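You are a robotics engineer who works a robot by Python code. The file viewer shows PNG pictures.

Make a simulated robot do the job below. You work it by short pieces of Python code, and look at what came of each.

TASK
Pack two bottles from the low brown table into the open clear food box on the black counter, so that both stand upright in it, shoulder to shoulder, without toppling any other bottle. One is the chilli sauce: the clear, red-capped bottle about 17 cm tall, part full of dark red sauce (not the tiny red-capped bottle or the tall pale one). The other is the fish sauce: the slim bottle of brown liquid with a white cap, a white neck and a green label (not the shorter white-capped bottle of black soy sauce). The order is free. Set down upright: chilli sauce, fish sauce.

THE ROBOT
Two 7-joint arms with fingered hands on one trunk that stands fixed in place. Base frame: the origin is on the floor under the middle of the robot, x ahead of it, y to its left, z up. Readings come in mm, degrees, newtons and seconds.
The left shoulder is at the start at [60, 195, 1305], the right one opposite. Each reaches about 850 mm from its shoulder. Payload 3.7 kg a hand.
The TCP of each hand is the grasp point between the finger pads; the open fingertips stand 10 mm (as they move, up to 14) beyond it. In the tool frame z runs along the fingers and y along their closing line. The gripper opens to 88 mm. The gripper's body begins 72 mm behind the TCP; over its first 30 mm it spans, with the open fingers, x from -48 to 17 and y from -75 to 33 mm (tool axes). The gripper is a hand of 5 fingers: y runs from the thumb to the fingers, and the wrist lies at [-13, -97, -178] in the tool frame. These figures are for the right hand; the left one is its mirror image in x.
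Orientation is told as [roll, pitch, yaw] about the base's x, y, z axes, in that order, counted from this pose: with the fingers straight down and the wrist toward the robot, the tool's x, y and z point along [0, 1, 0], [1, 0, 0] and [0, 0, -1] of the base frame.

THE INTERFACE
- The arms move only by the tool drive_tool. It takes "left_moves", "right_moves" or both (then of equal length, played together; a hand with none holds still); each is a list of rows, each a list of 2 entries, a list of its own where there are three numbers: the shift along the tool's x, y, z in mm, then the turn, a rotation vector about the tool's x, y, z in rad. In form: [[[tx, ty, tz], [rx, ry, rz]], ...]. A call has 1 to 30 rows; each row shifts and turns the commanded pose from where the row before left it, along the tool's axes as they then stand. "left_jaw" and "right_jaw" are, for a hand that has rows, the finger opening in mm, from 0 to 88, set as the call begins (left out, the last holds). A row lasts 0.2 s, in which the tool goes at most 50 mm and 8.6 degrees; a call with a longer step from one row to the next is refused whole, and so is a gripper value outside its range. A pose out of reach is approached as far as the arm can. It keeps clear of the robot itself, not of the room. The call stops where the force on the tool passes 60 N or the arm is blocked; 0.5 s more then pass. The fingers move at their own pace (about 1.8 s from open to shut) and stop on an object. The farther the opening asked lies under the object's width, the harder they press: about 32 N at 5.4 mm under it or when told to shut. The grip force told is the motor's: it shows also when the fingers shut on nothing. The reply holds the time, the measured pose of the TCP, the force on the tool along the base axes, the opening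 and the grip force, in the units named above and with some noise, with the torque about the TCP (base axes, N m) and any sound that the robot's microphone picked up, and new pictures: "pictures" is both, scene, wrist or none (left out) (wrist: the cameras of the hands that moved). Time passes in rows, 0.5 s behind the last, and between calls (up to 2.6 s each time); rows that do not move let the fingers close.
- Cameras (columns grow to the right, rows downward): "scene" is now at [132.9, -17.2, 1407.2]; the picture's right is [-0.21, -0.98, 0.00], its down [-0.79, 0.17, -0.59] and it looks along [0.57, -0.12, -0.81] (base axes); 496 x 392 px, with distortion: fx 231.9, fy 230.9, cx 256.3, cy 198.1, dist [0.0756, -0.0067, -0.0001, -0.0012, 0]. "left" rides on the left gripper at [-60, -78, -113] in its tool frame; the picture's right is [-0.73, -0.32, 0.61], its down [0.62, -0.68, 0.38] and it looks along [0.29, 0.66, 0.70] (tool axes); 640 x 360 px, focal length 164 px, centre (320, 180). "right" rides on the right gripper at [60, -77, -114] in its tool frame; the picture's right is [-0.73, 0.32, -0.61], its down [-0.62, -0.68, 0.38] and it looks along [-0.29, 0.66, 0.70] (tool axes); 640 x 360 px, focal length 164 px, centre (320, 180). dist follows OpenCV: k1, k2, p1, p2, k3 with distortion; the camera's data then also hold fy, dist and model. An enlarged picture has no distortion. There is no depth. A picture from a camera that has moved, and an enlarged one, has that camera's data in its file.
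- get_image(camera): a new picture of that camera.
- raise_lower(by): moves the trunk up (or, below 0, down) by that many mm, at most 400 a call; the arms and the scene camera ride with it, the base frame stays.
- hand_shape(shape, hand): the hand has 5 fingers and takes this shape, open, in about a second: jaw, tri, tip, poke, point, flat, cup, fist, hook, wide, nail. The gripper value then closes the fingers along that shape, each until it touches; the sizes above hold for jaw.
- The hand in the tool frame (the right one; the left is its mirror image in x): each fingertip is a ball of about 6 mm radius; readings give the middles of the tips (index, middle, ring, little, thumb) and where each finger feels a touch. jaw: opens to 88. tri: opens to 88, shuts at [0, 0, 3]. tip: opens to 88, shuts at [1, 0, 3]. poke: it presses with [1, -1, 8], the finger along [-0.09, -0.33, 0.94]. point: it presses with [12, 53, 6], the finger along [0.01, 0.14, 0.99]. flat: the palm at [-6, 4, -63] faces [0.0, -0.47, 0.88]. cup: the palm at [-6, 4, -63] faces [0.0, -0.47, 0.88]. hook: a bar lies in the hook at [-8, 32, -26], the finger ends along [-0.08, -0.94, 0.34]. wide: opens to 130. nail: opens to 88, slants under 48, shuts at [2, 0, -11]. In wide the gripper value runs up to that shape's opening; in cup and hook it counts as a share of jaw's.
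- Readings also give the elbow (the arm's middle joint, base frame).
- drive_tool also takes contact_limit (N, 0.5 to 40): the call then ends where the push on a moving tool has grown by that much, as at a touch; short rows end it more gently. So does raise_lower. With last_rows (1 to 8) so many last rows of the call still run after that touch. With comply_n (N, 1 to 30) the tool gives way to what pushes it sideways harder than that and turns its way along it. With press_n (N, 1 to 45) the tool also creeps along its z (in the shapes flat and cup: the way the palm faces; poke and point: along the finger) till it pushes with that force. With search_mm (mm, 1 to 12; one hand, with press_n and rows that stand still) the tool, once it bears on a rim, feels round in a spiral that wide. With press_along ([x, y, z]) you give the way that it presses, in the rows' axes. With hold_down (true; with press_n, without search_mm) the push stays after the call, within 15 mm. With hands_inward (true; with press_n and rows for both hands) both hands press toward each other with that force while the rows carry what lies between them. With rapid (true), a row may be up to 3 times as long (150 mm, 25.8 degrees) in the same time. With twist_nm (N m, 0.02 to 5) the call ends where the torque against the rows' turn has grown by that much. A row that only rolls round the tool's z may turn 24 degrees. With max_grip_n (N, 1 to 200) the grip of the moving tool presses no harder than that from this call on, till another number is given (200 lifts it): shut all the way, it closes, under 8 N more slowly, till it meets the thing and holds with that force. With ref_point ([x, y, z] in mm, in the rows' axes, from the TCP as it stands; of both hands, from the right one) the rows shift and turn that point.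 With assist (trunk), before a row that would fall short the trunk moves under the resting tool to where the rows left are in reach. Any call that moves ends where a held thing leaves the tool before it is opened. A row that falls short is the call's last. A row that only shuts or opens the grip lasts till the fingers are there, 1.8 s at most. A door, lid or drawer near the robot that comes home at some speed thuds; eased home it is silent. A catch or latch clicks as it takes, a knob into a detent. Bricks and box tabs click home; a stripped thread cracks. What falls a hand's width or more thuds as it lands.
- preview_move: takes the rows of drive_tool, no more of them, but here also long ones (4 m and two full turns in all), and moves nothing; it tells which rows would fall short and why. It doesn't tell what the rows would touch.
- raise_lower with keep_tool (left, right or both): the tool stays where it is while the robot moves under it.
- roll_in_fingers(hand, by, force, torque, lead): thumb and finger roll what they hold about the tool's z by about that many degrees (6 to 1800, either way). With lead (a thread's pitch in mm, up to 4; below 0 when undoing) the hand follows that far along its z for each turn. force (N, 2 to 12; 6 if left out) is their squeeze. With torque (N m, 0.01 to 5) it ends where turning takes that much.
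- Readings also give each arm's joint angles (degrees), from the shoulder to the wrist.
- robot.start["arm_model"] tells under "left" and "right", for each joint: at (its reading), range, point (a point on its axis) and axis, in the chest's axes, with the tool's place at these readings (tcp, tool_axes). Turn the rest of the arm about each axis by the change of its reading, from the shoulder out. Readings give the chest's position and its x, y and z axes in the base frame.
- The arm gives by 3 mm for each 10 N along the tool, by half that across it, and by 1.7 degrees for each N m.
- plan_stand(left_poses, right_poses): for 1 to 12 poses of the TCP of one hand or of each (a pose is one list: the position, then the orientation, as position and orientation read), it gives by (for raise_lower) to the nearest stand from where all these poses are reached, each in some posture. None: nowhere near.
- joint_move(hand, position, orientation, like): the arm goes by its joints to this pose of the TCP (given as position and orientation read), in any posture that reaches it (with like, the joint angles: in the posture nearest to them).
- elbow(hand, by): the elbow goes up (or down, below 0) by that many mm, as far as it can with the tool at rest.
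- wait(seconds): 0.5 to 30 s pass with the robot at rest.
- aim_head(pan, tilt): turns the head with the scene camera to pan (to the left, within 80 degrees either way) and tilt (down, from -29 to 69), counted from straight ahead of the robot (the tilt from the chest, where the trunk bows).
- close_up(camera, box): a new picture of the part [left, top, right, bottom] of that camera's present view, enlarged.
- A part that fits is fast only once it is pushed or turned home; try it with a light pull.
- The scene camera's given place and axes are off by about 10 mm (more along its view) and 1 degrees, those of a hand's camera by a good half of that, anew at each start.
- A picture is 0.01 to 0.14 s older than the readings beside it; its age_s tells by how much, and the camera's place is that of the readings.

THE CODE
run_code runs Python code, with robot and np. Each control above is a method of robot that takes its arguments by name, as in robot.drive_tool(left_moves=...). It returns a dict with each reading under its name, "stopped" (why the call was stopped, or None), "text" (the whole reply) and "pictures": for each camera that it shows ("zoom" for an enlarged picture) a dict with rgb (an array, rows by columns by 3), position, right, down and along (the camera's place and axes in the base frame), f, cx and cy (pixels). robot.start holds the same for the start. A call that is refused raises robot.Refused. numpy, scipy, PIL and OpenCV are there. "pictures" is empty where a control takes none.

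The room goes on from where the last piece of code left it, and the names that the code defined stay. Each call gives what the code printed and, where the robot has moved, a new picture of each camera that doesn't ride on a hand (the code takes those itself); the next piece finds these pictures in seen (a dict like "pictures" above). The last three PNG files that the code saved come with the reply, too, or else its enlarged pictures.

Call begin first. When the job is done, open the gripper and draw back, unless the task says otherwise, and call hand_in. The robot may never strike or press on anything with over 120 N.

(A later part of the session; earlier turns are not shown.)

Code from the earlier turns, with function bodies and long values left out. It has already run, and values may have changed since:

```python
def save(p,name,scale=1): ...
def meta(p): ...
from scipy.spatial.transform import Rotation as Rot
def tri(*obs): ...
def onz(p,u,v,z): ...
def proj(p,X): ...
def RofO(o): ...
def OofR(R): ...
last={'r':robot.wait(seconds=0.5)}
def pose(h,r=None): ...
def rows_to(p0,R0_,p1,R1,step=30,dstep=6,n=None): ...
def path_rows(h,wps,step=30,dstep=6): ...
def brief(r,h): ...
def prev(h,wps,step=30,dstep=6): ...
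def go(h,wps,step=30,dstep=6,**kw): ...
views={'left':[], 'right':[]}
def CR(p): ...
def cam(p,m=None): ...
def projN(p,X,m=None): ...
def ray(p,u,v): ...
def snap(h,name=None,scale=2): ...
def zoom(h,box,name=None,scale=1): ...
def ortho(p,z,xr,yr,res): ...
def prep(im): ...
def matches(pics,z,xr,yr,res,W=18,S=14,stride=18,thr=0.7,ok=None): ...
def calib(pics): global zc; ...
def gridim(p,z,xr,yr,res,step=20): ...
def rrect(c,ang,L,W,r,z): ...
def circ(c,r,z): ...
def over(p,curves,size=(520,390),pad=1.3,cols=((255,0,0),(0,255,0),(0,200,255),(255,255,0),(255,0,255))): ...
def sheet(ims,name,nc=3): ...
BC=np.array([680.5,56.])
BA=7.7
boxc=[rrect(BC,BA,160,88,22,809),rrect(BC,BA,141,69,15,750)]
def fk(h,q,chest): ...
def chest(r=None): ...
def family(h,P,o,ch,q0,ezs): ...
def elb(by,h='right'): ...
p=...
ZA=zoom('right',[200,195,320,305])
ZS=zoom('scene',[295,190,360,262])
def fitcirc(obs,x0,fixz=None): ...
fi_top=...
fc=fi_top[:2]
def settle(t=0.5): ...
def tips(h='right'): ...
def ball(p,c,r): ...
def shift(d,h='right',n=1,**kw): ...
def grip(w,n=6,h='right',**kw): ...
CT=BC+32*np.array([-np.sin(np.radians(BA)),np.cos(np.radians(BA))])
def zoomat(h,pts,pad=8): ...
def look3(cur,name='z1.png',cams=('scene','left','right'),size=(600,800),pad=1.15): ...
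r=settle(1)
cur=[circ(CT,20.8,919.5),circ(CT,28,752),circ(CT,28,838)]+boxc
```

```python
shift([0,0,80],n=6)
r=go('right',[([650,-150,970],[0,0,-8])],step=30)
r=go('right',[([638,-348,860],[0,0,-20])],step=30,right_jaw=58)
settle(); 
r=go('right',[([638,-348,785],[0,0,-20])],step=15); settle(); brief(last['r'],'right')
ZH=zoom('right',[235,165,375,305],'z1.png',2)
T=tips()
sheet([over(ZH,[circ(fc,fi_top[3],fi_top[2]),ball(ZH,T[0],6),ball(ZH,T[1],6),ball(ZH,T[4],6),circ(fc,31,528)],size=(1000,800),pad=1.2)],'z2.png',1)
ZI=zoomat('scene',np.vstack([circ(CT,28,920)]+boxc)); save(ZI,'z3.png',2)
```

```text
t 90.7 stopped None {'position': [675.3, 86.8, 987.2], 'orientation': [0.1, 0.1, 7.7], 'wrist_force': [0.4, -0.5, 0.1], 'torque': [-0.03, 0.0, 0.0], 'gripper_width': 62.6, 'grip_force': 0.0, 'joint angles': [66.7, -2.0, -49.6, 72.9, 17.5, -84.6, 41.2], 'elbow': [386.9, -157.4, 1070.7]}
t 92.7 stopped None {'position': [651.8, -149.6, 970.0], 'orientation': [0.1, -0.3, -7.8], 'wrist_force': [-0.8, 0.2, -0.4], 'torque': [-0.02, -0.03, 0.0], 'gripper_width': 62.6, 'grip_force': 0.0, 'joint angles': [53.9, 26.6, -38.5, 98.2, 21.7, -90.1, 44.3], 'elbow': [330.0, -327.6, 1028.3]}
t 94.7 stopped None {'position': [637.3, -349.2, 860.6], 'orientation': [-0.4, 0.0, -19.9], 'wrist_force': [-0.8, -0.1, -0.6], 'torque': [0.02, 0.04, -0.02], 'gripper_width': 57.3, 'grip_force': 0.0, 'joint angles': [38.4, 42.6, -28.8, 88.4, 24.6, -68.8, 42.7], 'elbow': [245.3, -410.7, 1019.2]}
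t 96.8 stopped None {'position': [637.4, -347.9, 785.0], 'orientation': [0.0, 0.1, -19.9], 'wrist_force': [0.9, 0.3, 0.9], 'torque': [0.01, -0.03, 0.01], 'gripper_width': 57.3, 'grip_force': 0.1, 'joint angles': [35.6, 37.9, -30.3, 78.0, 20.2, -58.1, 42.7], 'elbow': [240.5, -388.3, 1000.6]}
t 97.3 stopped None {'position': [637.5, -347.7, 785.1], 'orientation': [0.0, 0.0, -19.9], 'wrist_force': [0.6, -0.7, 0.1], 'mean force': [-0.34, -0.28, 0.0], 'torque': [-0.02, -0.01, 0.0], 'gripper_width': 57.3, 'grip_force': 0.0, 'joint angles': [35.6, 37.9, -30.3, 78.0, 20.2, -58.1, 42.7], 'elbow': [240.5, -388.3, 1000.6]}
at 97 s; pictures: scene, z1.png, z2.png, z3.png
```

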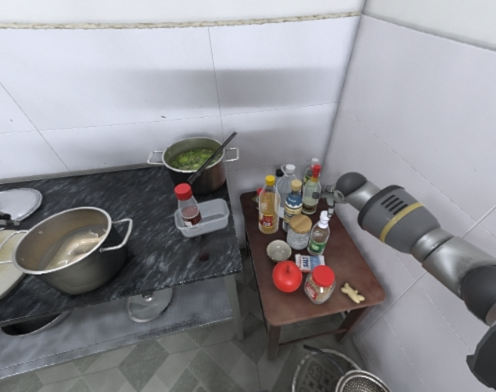

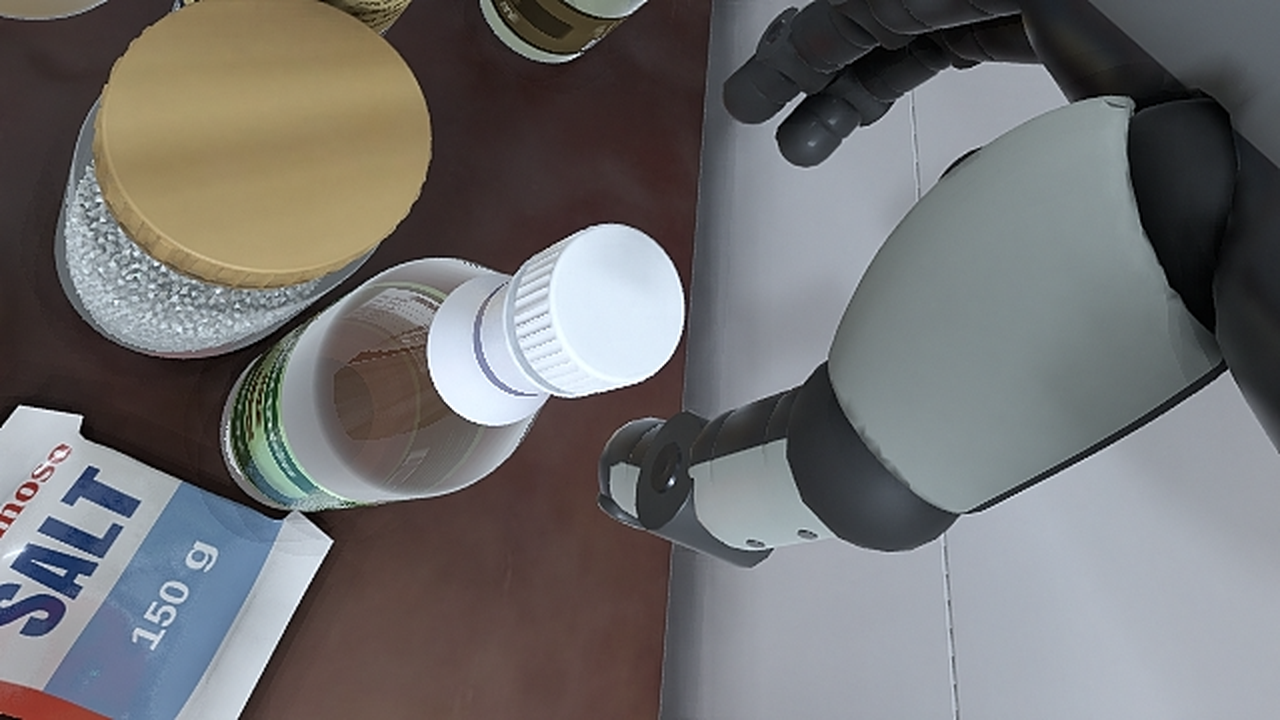

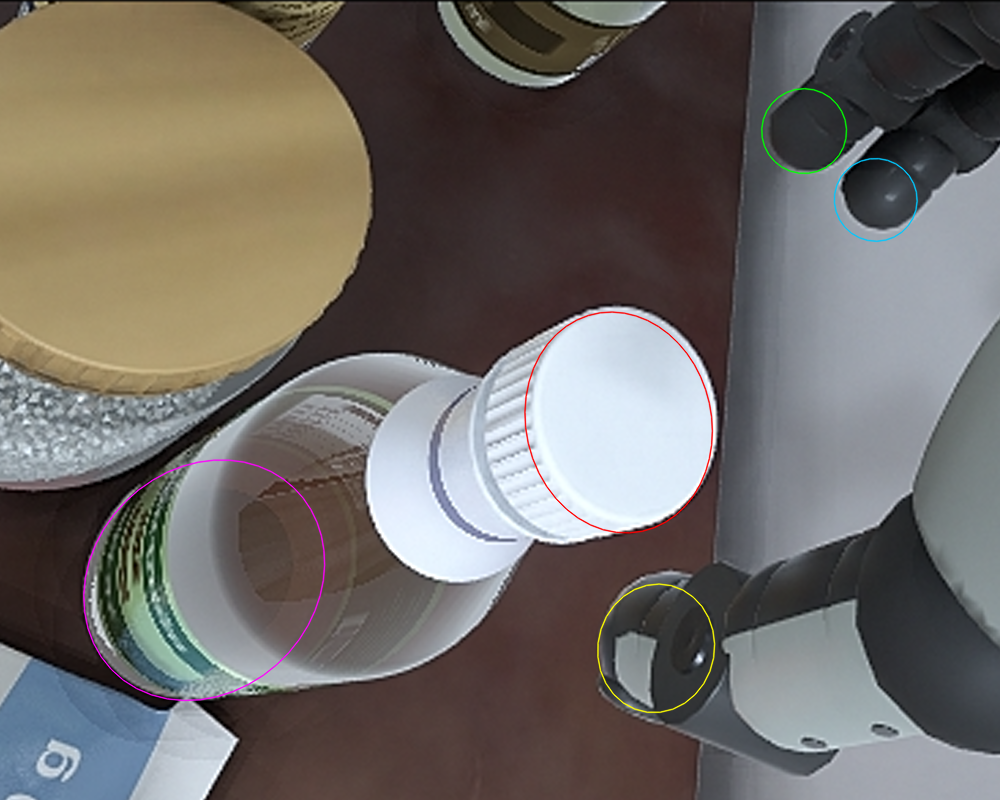

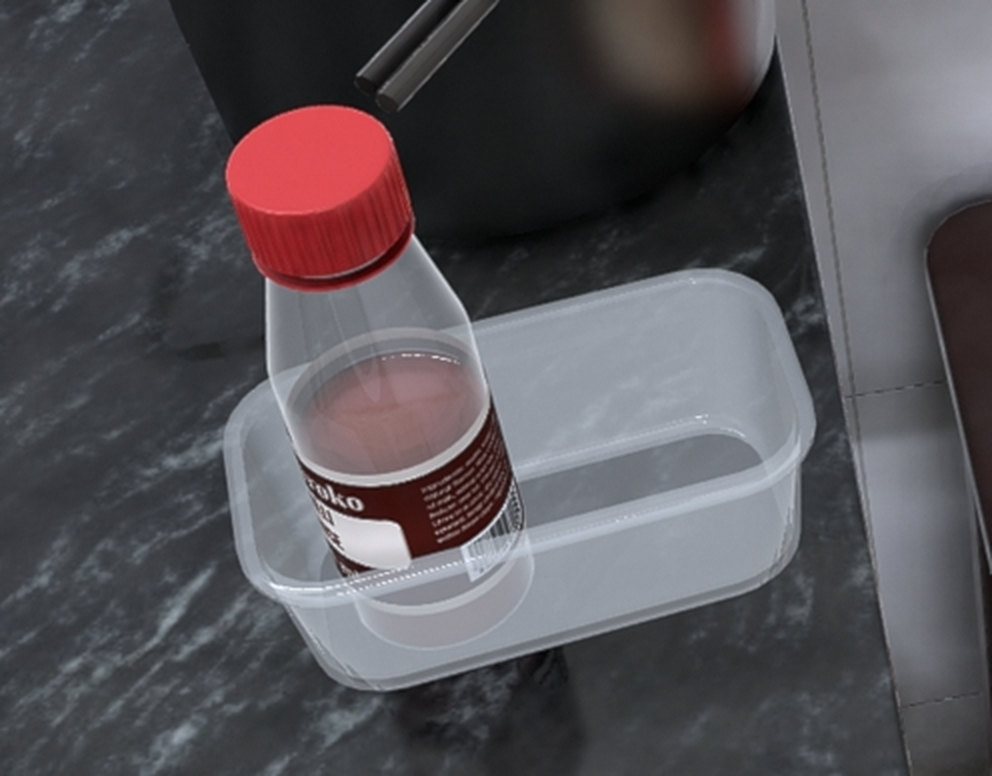

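```python
x=fitcirc([(ZH,[(612,223),(684,305),(622,382),(553,295),(668,360),(660,243)]),(ZA,[(686,418),(752,490),(665,595),(603,520),(730,555)]),(ZS,[(497,221),(547,262),(494,298),(442,258)])],fi_top)
FG=np.array([x[0],x[1],742.0])
r=go('right',[(FG,[0,0,-20])],step=8,contact_limit=5); settle()
P,_=pose('right'); 
if np.linalg.norm(FG-P)>1.0 and not r['stopped']: shift(FG-P); settle()
grip(42,3)
r=grip(0,8,max_grip_n=28)
ZJ=zoom('right',[235,165,375,305],'z1.png',2)
ZK=zoomat('left',np.vstack([circ(fc,30,780),circ(fc,30,660)])); save(ZK,'z2.png',2)
```

```text
[ 639.9 -349.2  747.    15.8] rms 0.82
t 99.4 stopped None {'position': [640.7, -349.4, 742.3], 'orientation': [-0.1, 0.0, -19.9], 'wrist_force': [-0.2, -0.5, -0.1], 'torque': [-0.02, 0.02, -0.02], 'gripper_width': 57.3, 'grip_force': 0.2, 'joint angles': [36.2, 35.0, -32.7, 69.4, 18.6, -51.0, 42.9], 'elbow': [251.6, -373.7, 989.3]}
t 101.3 stopped None {'position': [640.6, -349.4, 742.3], 'orientation': [0.0, 0.1, -19.9], 'wrist_force': [-0.1, -1.2, 0.1], 'mean force': [0.14, 0.12, -0.04], 'torque': [-0.02, -0.01, -0.02], 'gripper_width': 41.6, 'grip_force': 0.1, 'joint angles': [36.2, 35.0, -32.7, 69.4, 18.6, -51.0, 42.9], 'elbow': [246.4, -375.5, 994.7]}
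[[7.0, 26.7, 2.6], [-6.8, 27.7, 2.5], [-20.6, -6.4, -46.0], [-31.0, -6.8, -52.0], [0.9, -27.0, 3.4]]
t 103.7 stopped None {'position': [640.3, -349.4, 741.9], 'orientation': [0.0, 0.1, -19.9], 'wrist_force': [-0.2, 0.3, -0.1], 'mean force': [-0.29, 0.06, 0.23], 'torque': [0.01, -0.02, -0.03], 'gripper_width': 19.1, 'grip_force': 27.5, 'touch': [[7.4, 13.0, 2.9], [-8.5, 13.0, 2.4], None, None, [-1.3, -15.6, 1.2]], 'joint angles': [36.2, 35.0, -32.7, 69.4, 18.6, -50.9, 42.9], 'elbow': [246.9, -373.2, 992.6]}
[[7.6, 15.8, 3.5], [-9.1, 14.8, 3.5], [-20.6, -4.9, -54.0], [-31.3, -6.4, -58.0], [-0.7, -17.8, 2.7]]
at 104 s; pictures: scene, z1.png, z2.png
```

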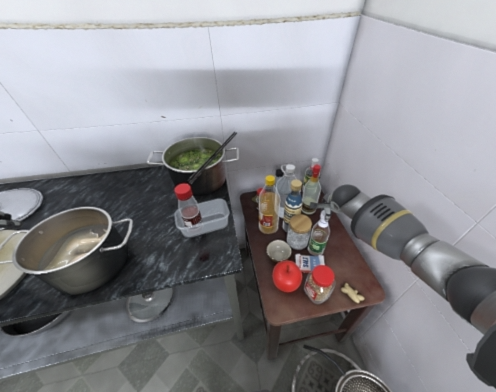

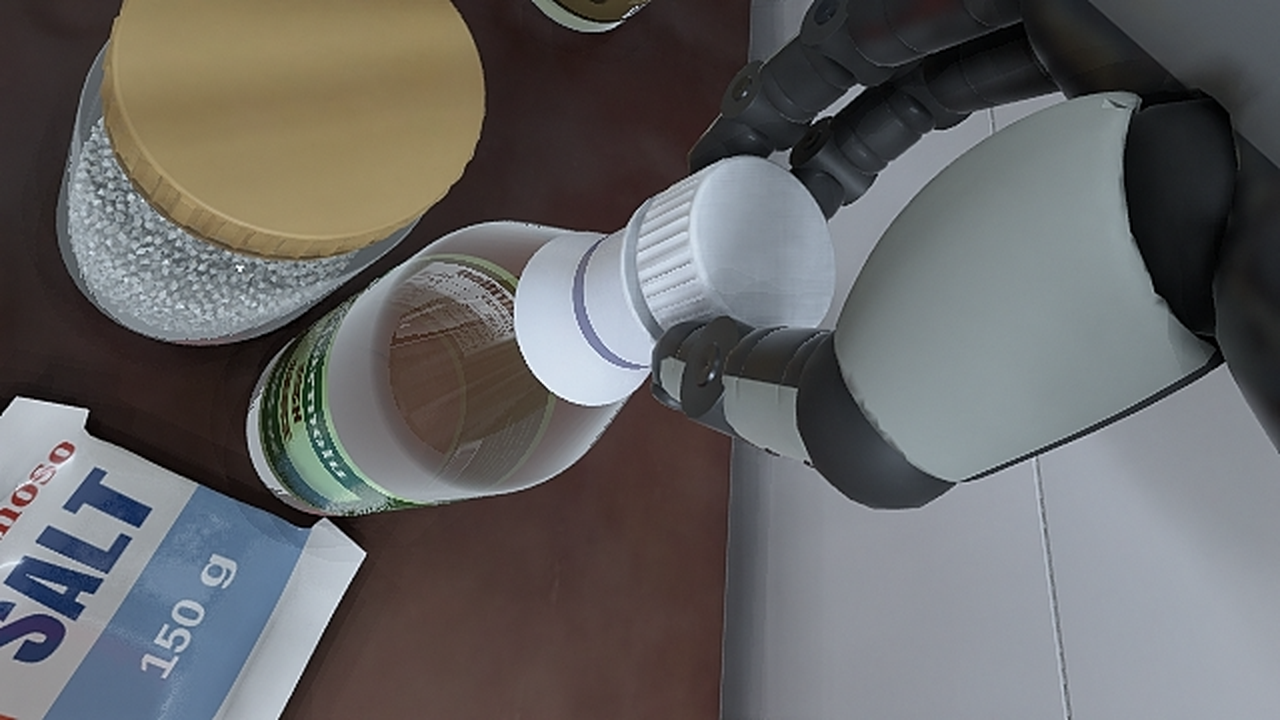

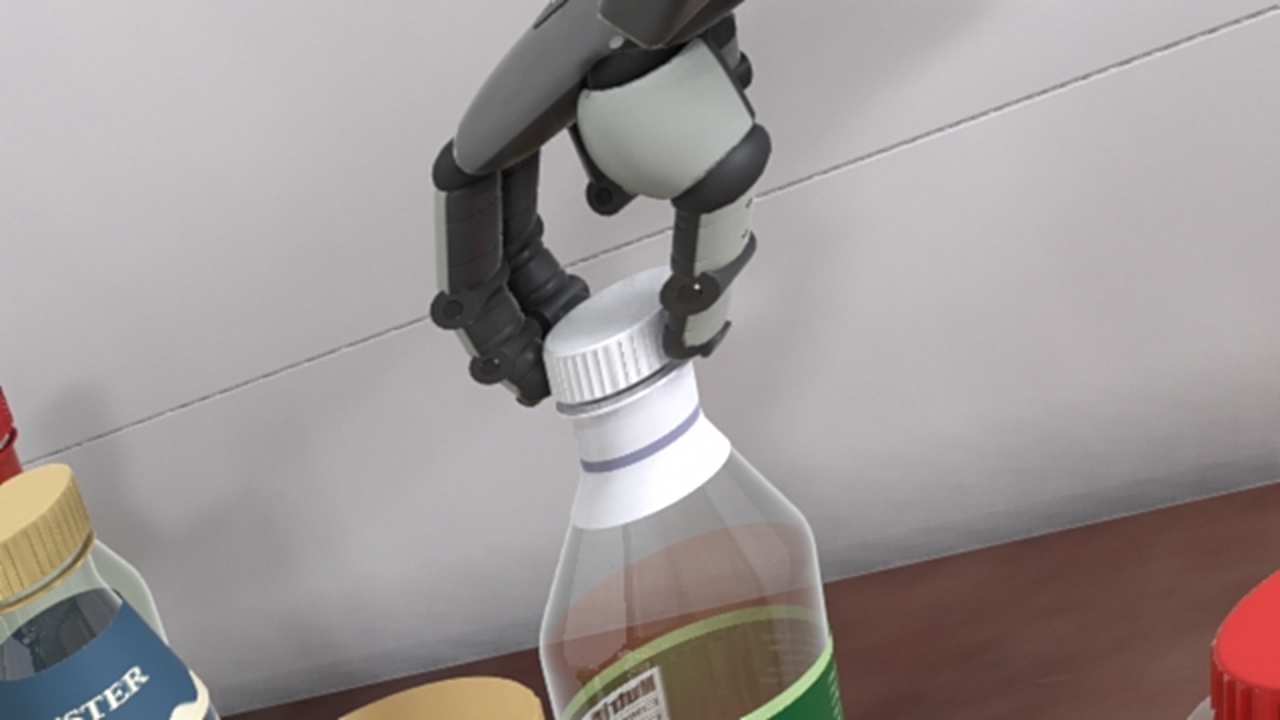

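```python
G_fi=pose('right')
shift([0,-1,15],n=5)
for i in range(3):
    r=settle(0.8); T=r['right_fingertips']; print(r['t'],r['right_position'],r['right_mean force'],r['right_gripper_width'],r['right_grip_force'],T[0],T[1],T[4])
ZJ=zoom('right',[235,165,375,305],'z1.png',2)
ZK=zoomat('left',np.vstack([circ(fc,30,795),circ(fc,30,675)])); save(ZK,'z2.png',2)
```

```text
t 105.6 stopped None {'position': [640.9, -350.9, 758.7], 'orientation': [0.0, 0.1, -19.9], 'wrist_force': [-0.4, -0.1, -3.4], 'torque': [0.0, -0.03, 0.03], 'gripper_width': 19.4, 'grip_force': 28.0, 'touch': [[3.8, 13.3, 2.8], [-8.3, 11.7, 2.8], None, None, [-0.2, -15.8, 1.6]], 'joint angles': [36.2, 36.2, -32.1, 72.1, 19.4, -53.2, 42.7], 'elbow': [245.1, -376.5, 993.5]}
106.5 [640.9, -350.8, 758.5] [-0.17, 0.28, -3.44] 17.4 28.6 [9.1, 15.1, 2.9] [-9.8, 15.7, 3.1] [-1.9, -18.9, 2.0]
107.4 [640.9, -350.7, 758.4] [0.05, -0.01, -3.69] 19.0 28.2 [2.1, 17.6, 2.3] [-9.8, 15.7, 3.1] [1.5, -19.1, 1.2]
108.3 [640.9, -350.8, 758.4] [-0.07, 0.18, -3.54] 18.6 28.0 [5.3, 16.1, 3.4] [-7.9, 15.0, 2.5] [-0.1, -18.7, 2.4]
at 109 s; pictures: scene, z1.png, z2.png
```

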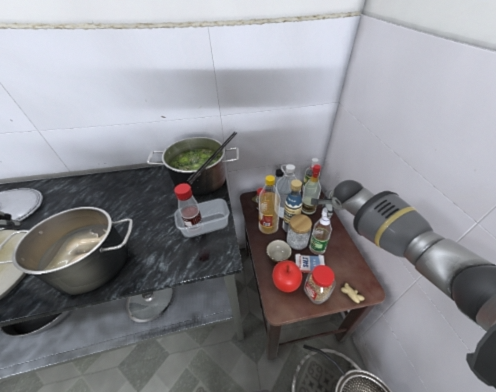

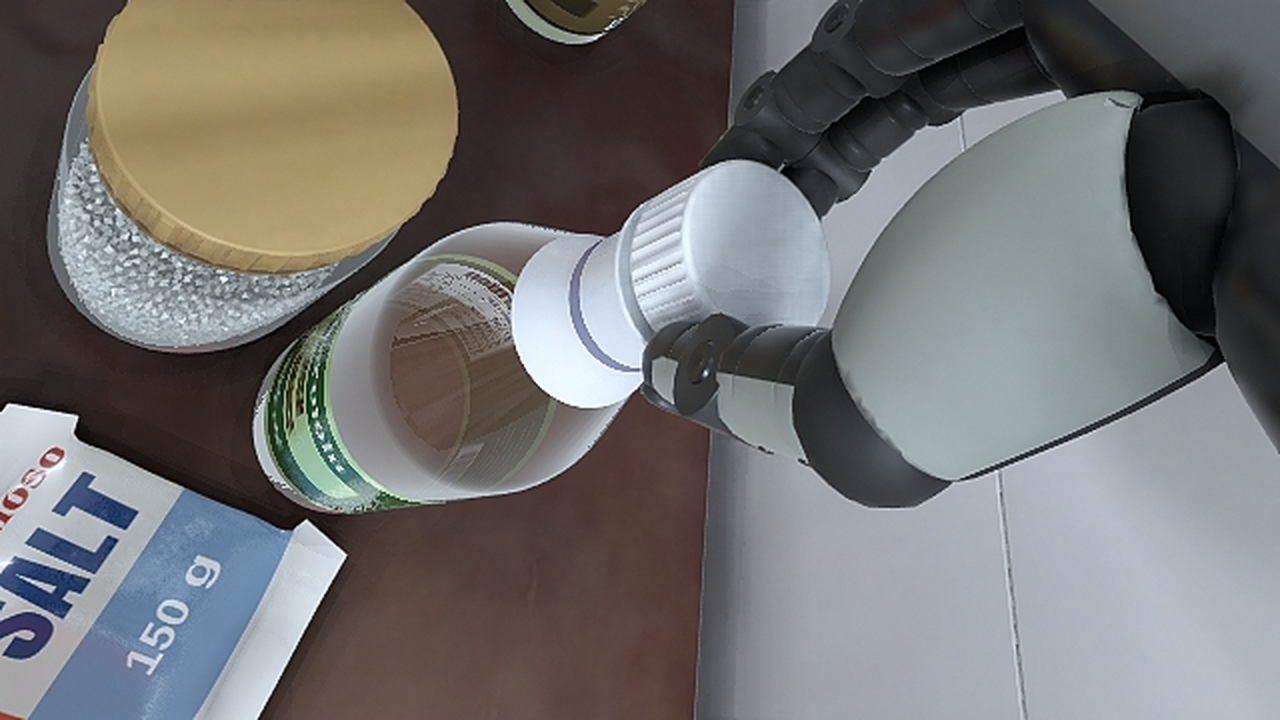

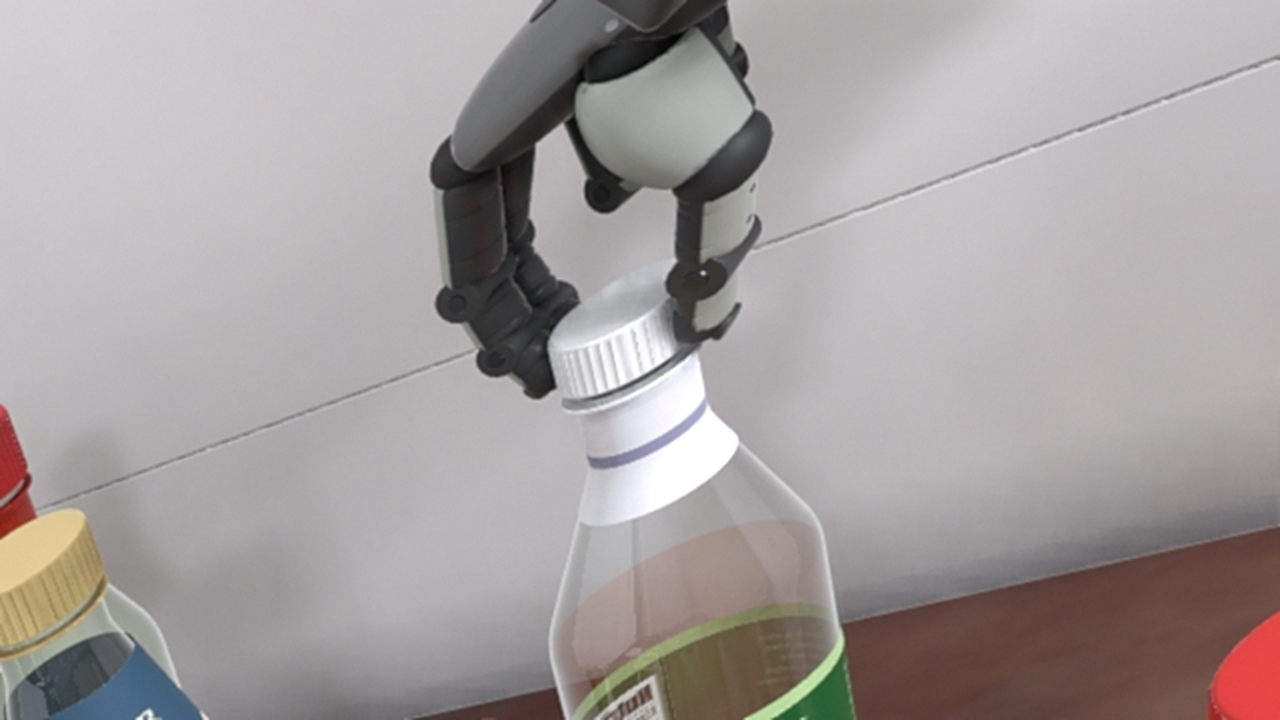

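```python
ims=[]
def capz():
    p=zoom('right',[235,165,375,305]); return p
for i in range(4):
    for j in range(3):
        r=settle(0.7); T=r['right_fingertips']; print(r['t'],r['right_mean force'][2],r['right_gripper_width'],r['right_grip_force'],T[0],T[1],T[4])
    p=zoomat('left',np.vstack([circ(fc,20,780),circ(fc,20,735)]),pad=2) if i==0 else p
    if i==0:
        uv=projN(views['left'][-1],np.array([[640,-350,755.]]))[0]; bx=[uv[0]-25,uv[1]-15,uv[0]+25,uv[1]+15]
    ims.append(np.asarray(zoom('left',bx)['rgb']))
sheet(ims,'z1.png',2)
```

```text
112.6 -4.07 18.5 27.6 [5.3, 16.1, 3.4] [-11.2, 13.0, 2.8] [3.7, -18.3, 2.1]
113.4 -3.49 17.7 28.1 [8.0, 14.2, 3.1] [-10.9, 13.9, 3.7] [-0.7, -19.2, 2.1]
114.1 -3.79 17.7 28.1 [8.0, 14.2, 3.1] [-10.9, 13.9, 3.7] [-0.7, -19.2, 2.1]
115.0 -3.84 17.1 27.9 [9.3, 12.4, 2.3] [-4.8, 17.5, 3.6] [-7.8, -17.1, 1.2]
115.8 -3.68 18.2 27.9 [5.5, 16.3, 3.0] [-7.6, 13.8, 2.8] [2.9, -19.5, 3.1]
116.6 -3.65 17.2 28.0 [11.5, 14.0, 3.3] [-7.2, 15.9, 3.8] [-4.6, -17.4, 2.1]
117.4 -3.49 18.6 28.4 [4.5, 15.8, 3.4] [-6.7, 13.5, 1.5] [6.2, -19.4, 2.9]
118.2 -3.67 17.4 28.1 [9.7, 15.1, 2.8] [-8.5, 15.4, 3.4] [-0.5, -18.2, 2.5]
119.0 -3.87 17.5 28.2 [9.7, 15.1, 2.8] [-8.5, 15.4, 3.4] [-0.5, -18.2, 2.5]
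119.9 -3.6 18.3 28.2 [6.0, 15.7, 3.2] [-8.2, 13.9, 2.7] [2.1, -18.8, 2.9]
120.6 -3.58 18.3 28.0 [7.0, 15.6, 3.4] [-7.3, 13.7, 3.4] [1.9, -19.2, 2.3]
121.4 -3.53 17.7 28.0 [9.1, 13.9, 1.9] [-6.3, 15.8, 2.9] [-5.2, -17.7, 1.9]
at 122 s; pictures: scene, z1.png
```

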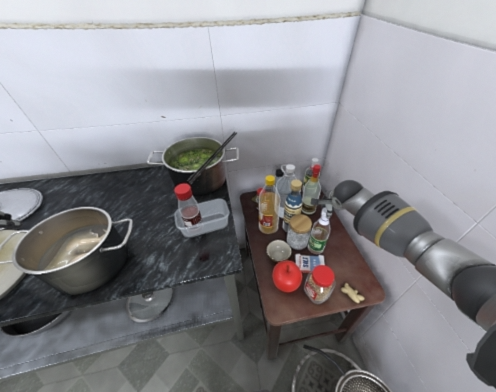

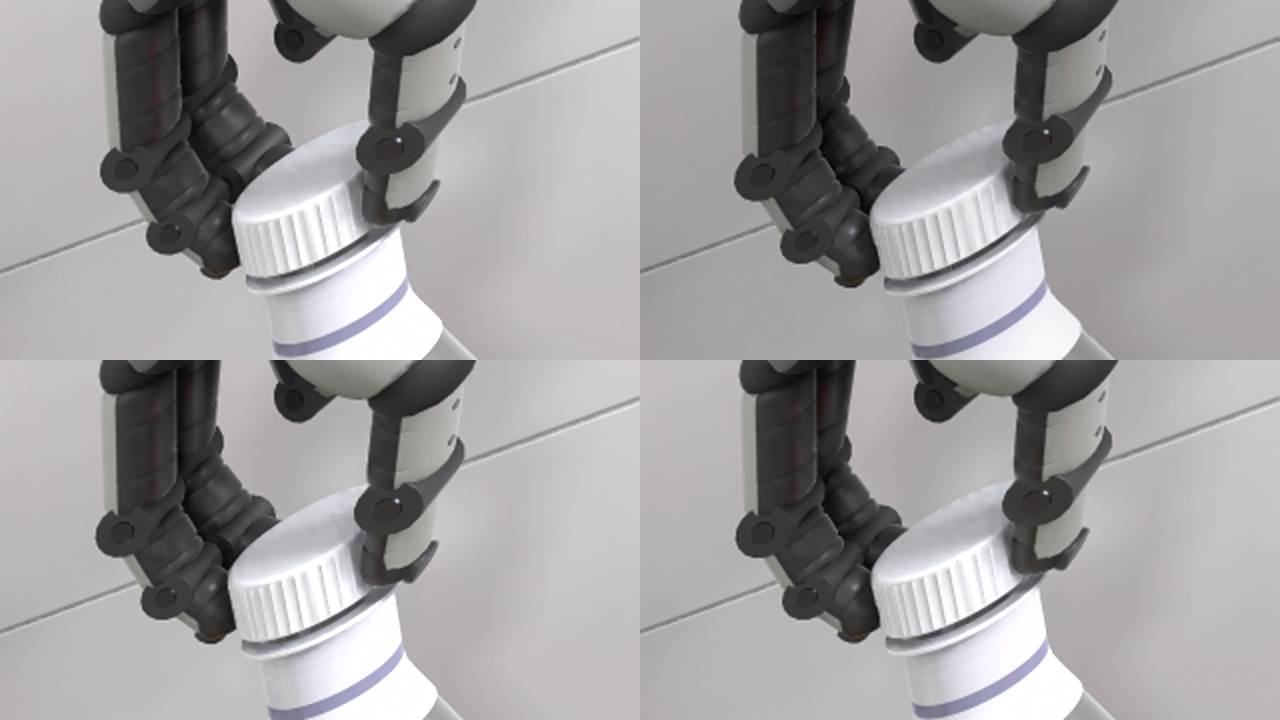

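```python
shift([0,0,-11],n=4,contact_limit=3)
grip(0,3,max_grip_n=17)
ims=[]
for i in range(2):
    for j in range(5):
        r=settle(0.7); T=r['right_fingertips']; print(r['t'],r['right_position'][2],r['right_mean force'][2],r['right_gripper_width'],r['right_grip_force'],T[0],T[1],T[4])
    uv=projN(views['left'][-1],np.array([[640,-350,744.]]))[0]; bx=[uv[0]-25,uv[1]-15,uv[0]+25,uv[1]+15]
    ims.append(np.asarray(zoom('left',bx)['rgb']))
sheet(ims,'z1.png',2)
```

```text
t 125.5 stopped None {'position': [641.2, -350.8, 746.6], 'orientation': [0.0, 0.1, -19.9], 'wrist_force': [0.1, -0.3, -3.6], 'torque': [-0.01, -0.03, -0.02], 'gripper_width': 18.1, 'grip_force': 28.2, 'touch': [[7.7, 13.8, 3.3], [-8.7, 11.2, 2.7], None, None, [1.2, -16.2, 2.2]], 'joint angles': [36.2, 35.2, -32.3, 69.9, 18.9, -51.4, 42.5], 'elbow': [247.6, -375.6, 993.1]}
t 126.6 stopped None {'position': [641.0, -351.0, 746.7], 'orientation': [0.0, 0.0, -19.9], 'wrist_force': [0.5, -1.1, -3.6], 'mean force': [0.19, -0.04, -3.61], 'torque': [-0.02, -0.02, 0.02], 'gripper_width': 18.7, 'grip_force': 17.3, 'touch': [[4.9, 13.3, 2.5], [-4.5, 12.9, 3.2], None, None, [-2.3, -16.0, 3.0]], 'joint angles': [36.2, 35.2, -32.3, 69.9, 18.9, -51.5, 42.5], 'elbow': [247.6, -375.6, 993.1]}
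[[6.6, 14.8, 3.3], [-6.4, 16.1, 2.5], [-21.1, -3.7, -55.3], [-31.0, -5.4, -60.6], [-1.1, -18.9, 1.5]]
127.4 746.7 -3.62 19.7 17.1 [6.1, 15.6, 2.8] [-7.2, 16.7, 2.9] [-1.1, -19.0, 3.9]
128.2 746.7 -3.6 19.7 17.1 [6.1, 15.6, 2.8] [-7.2, 16.7, 2.9] [-1.1, -19.0, 3.9]
128.9 746.7 -3.63 19.7 17.4 [6.1, 15.6, 2.8] [-7.2, 16.7, 2.9] [-1.1, -19.0, 3.9]
129.7 746.7 -3.74 19.7 17.6 [6.1, 15.6, 2.8] [-7.2, 16.7, 2.9] [-1.1, -19.0, 3.9]
130.5 746.7 -3.98 19.7 16.8 [7.6, 15.7, 3.1] [-7.9, 15.0, 3.0] [0.1, -19.2, 3.1]
131.3 746.7 -3.73 19.4 16.9 [8.6, 15.4, 2.3] [-7.9, 15.0, 3.0] [0.1, -19.2, 3.1]
132.1 746.7 -3.58 19.4 16.5 [8.6, 15.4, 2.3] [-7.9, 15.0, 3.0] [0.1, -19.2, 3.1]
132.9 746.7 -3.83 19.9 17.1 [8.6, 15.4, 2.3] [-7.9, 15.0, 3.0] [2.2, -19.0, 2.3]
133.7 746.7 -3.84 20.1 17.7 [7.0, 15.8, 2.5] [-7.9, 14.9, 2.8] [2.2, -19.1, 3.5]
134.4 746.7 -3.68 20.1 17.0 [7.0, 15.8, 2.5] [-7.9, 14.9, 2.8] [2.2, -19.1, 3.5]
at 135 s; pictures: scene, z1.png
```

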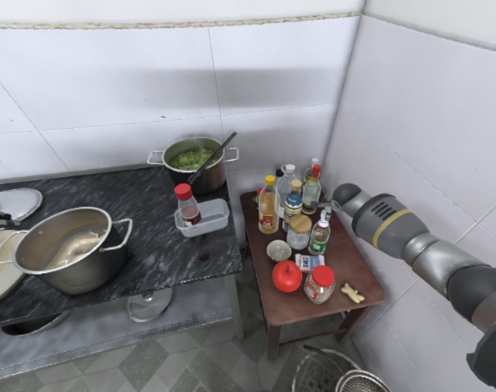

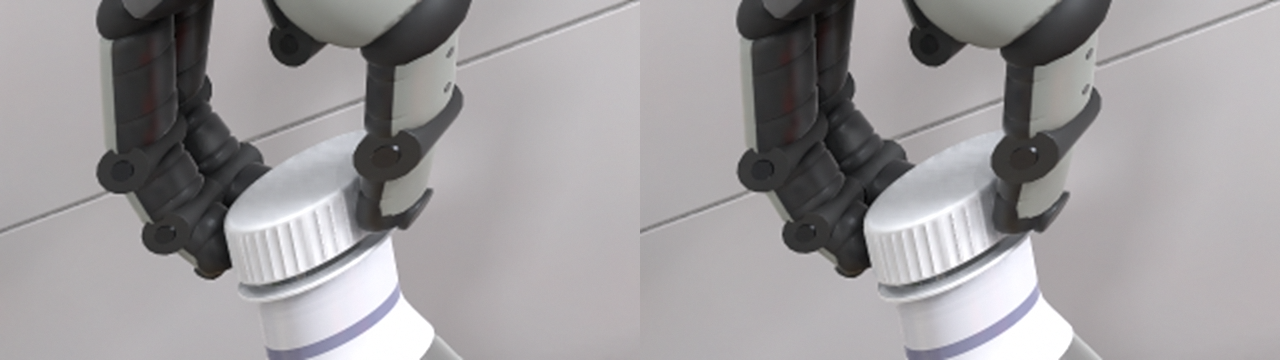

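```python
U=np.array([-np.sin(np.radians(BA)),np.cos(np.radians(BA))]); FT=BC-31.5*U; print(FT)
ZJ0=zoom('right',[235,165,375,305])
r=go('right',[([641,-353,772],[0,0,-20]),([639,-360,915],[0,0,-20])],step=10)
r=settle(0.7); print(r['right_mean force'],r['right_fingertips'])
ZJ=zoom('right',[235,165,375,305]); sheet([np.asarray(ZJ0['rgb']),np.asarray(ZJ['rgb'])],'z1.png',2)
prev('right',[([630,-200,1045],[0,0,-10]),([FT[0],FT[1],1045],[0,0,7.7]),([FT[0],FT[1],960],[0,0,7.7])])
```

```text
[684.72056484  24.78402921]
t 138.7 stopped None {'position': [638.8, -358.8, 913.9], 'orientation': [0.0, 0.0, -20.0], 'wrist_force': [-0.3, -0.7, -3.2], 'torque': [0.0, -0.03, 0.01], 'gripper_width': 20.1, 'grip_force': 17.0, 'touch': [[6.2, 13.1, 3.3], [-5.9, 11.1, 3.3], None, None, [-0.1, -15.9, 1.8]], 'joint angles': [41.6, 45.7, -27.0, 92.3, 29.2, -74.6, 41.3], 'elbow': [250.5, -423.6, 1041.1]}
[-0.14, 0.13, -3.78] [[7.0, 15.8, 2.5], [-7.9, 14.9, 2.8], [-21.1, -3.7, -55.3], [-31.0, -5.4, -60.6], [0.2, -19.4, 1.9]]
every row is in reach
right fingertips at the last pose, as now bent (base frame): [[702.0, 33.0, 959.0], [703.0, 18.0, 959.0], [686.0, 2.0, 1017.0], [686.0, -8.0, 1022.0], [668.0, 21.0, 960.0]]
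at 139 s; pictures: scene, z1.png
```

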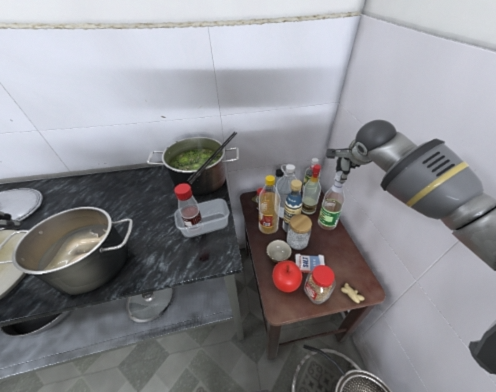

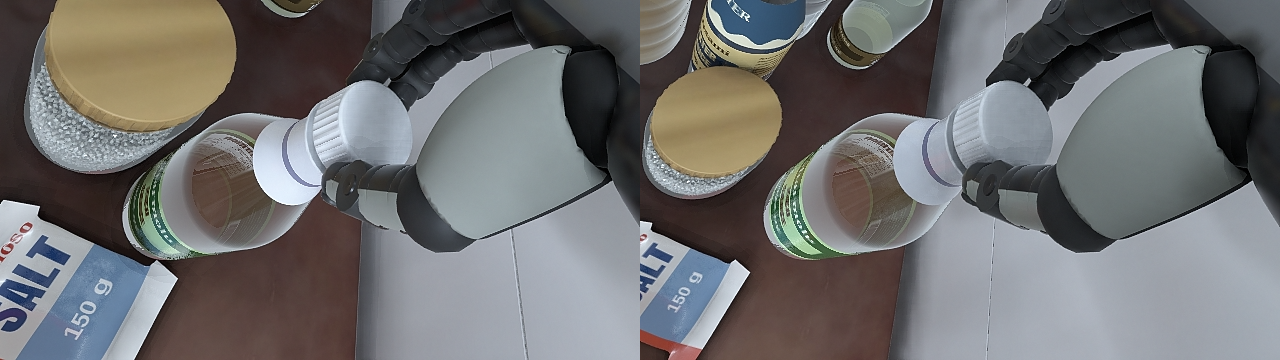

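```python
FS=BC-48*U
r=go('right',[([635,-200,1046],[0,0,-10])],step=15)
if not r['stopped'] and r['right_grip_force']>12:
    r=go('right',[([FS[0]-4,FS[1]-30,1046],[0,0,7.7])],step=14)
if not r['stopped']:
    r=go('right',[([FS[0],FS[1],1040],[0,0,7.7])],step=6)
settle(1.2); P,_=pose('right'); brief(last['r'],'right')
cur=[circ(P,15.8,P[2]+5),circ(P,31,P[2]-215),circ(P,31,P[2]-120)]+boxc+[circ(CT,28,838),circ(CT,20.8,919.5)]
zs=look3(cur)
```

```text
t 142.6 stopped None {'position': [636.8, -202.1, 1046.3], 'orientation': [0.1, 0.2, -10.1], 'wrist_force': [0.2, -0.9, -3.9], 'torque': [0.01, 0.02, -0.01], 'gripper_width': 20.1, 'grip_force': 16.6, 'touch': [[5.7, 12.9, 4.0], [-6.2, 11.8, 3.3], None, None, [-2.0, -15.3, 2.2]], 'joint angles': [59.1, 33.6, -33.8, 104.4, 30.5, -99.1, 43.7], 'elbow': [331.8, -366.9, 1066.2]}
t 145.8 stopped None {'position': [683.4, -22.0, 1045.8], 'orientation': [0.0, -0.3, 7.5], 'wrist_force': [-0.9, -0.1, -3.5], 'torque': [0.03, -0.03, 0.01], 'gripper_width': 20.1, 'grip_force': 17.4, 'touch': [[6.5, 13.0, 3.3], [-6.4, 12.6, 2.5], None, None, [-1.0, -16.5, 2.2]], 'joint angles': [69.7, 12.3, -45.1, 85.3, 28.1, -90.9, 36.5], 'elbow': [394.7, -245.7, 1085.5]}
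t 147.4 stopped None {'position': [685.7, 9.1, 1041.2], 'orientation': [0.1, 0.3, 7.4], 'wrist_force': [-0.4, 0.5, -3.6], 'torque': [-0.01, 0.03, -0.01], 'gripper_width': 20.1, 'grip_force': 17.0, 'touch': [[6.4, 13.6, 2.7], [-6.1, 12.5, 2.4], None, None, [-1.1, -15.8, 1.9]], 'joint angles': [70.7, 7.9, -46.5, 80.9, 26.3, -90.0, 37.7], 'elbow': [402.0, -218.0, 1090.1]}
t 148.6 stopped None {'position': [685.7, 9.2, 1041.2], 'orientation': [0.1, 0.3, 7.4], 'wrist_force': [0.0, -0.1, -4.3], 'mean force': [-0.1, -0.08, -3.87], 'torque': [-0.03, 0.0, -0.03], 'gripper_width': 19.5, 'grip_force': 16.8, 'touch': [[6.7, 12.8, 3.6], [-6.0, 11.8, 2.4], None, None, [0.0, -16.3, 2.5]], 'joint angles': [70.7, 7.9, -46.5, 80.9, 26.3, -90.0, 37.7], 'elbow': [402.0, -218.0, 1090.1]}
at 149 s; pictures: scene, z1.png
```

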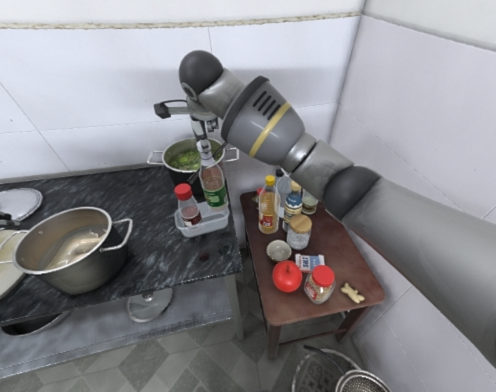

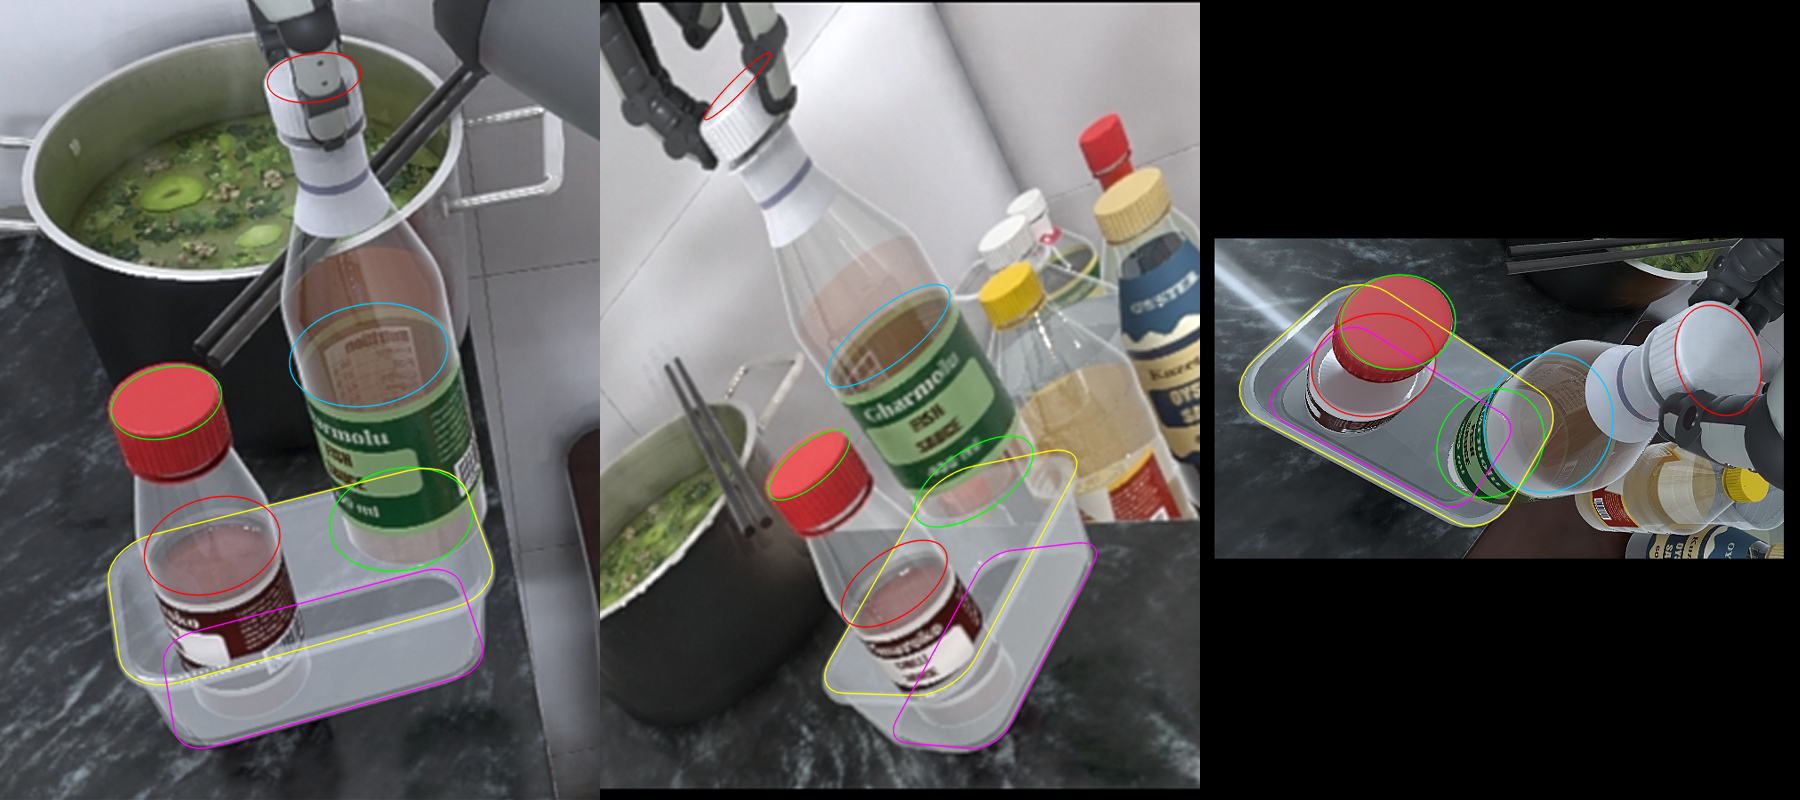

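```python
P,R=pose('right')
FS2=BC-38*U
R1_=Rot.from_rotvec([np.radians(1.6),0,0]).as_matrix()@R
r=go('right',[([FS2[0],FS2[1],1034],R1_)],step=4)
settle(1.5); P,_=pose('right'); brief(last['r'],'right')
cur=[circ(P,15.8,P[2]+5),circ(P,31,P[2]-215),circ(P,31,P[2]-120)]+boxc+[circ(CT,28,838),circ(CT,20.8,919.5)]
zs=look3(cur); save(zs[0],'z2.png',2); save(zs[1],'z3.png',2)
```

```text
t 149.5 stopped None {'position': [687.1, 18.7, 1033.6], 'orientation': [1.8, 0.3, 7.4], 'wrist_force': [-0.8, 0.6, -3.5], 'torque': [-0.01, -0.02, -0.02], 'gripper_width': 20.0, 'grip_force': 17.0, 'touch': [[6.5, 13.0, 2.4], [-6.4, 12.2, 3.0], None, None, [0.1, -16.7, 3.3]], 'joint angles': [69.6, 7.3, -46.2, 80.5, 26.2, -88.4, 38.5], 'elbow': [399.0, -216.2, 1085.4]}
t 151.0 stopped None {'position': [687.5, 16.9, 1034.5], 'orientation': [1.8, 0.2, 7.4], 'wrist_force': [0.3, 0.0, -3.5], 'mean force': [-0.13, -0.09, -3.74], 'torque': [0.02, -0.02, -0.04], 'gripper_width': 20.1, 'grip_force': 16.9, 'touch': [[6.7, 13.4, 3.1], [-6.2, 12.2, 3.1], None, None, [0.0, -15.8, 3.0]], 'joint angles': [69.7, 7.3, -46.2, 80.5, 26.2, -88.4, 38.5], 'elbow': [399.0, -216.2, 1085.4]}
at 151 s; pictures: scene, z1.png, z2.png, z3.png
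```

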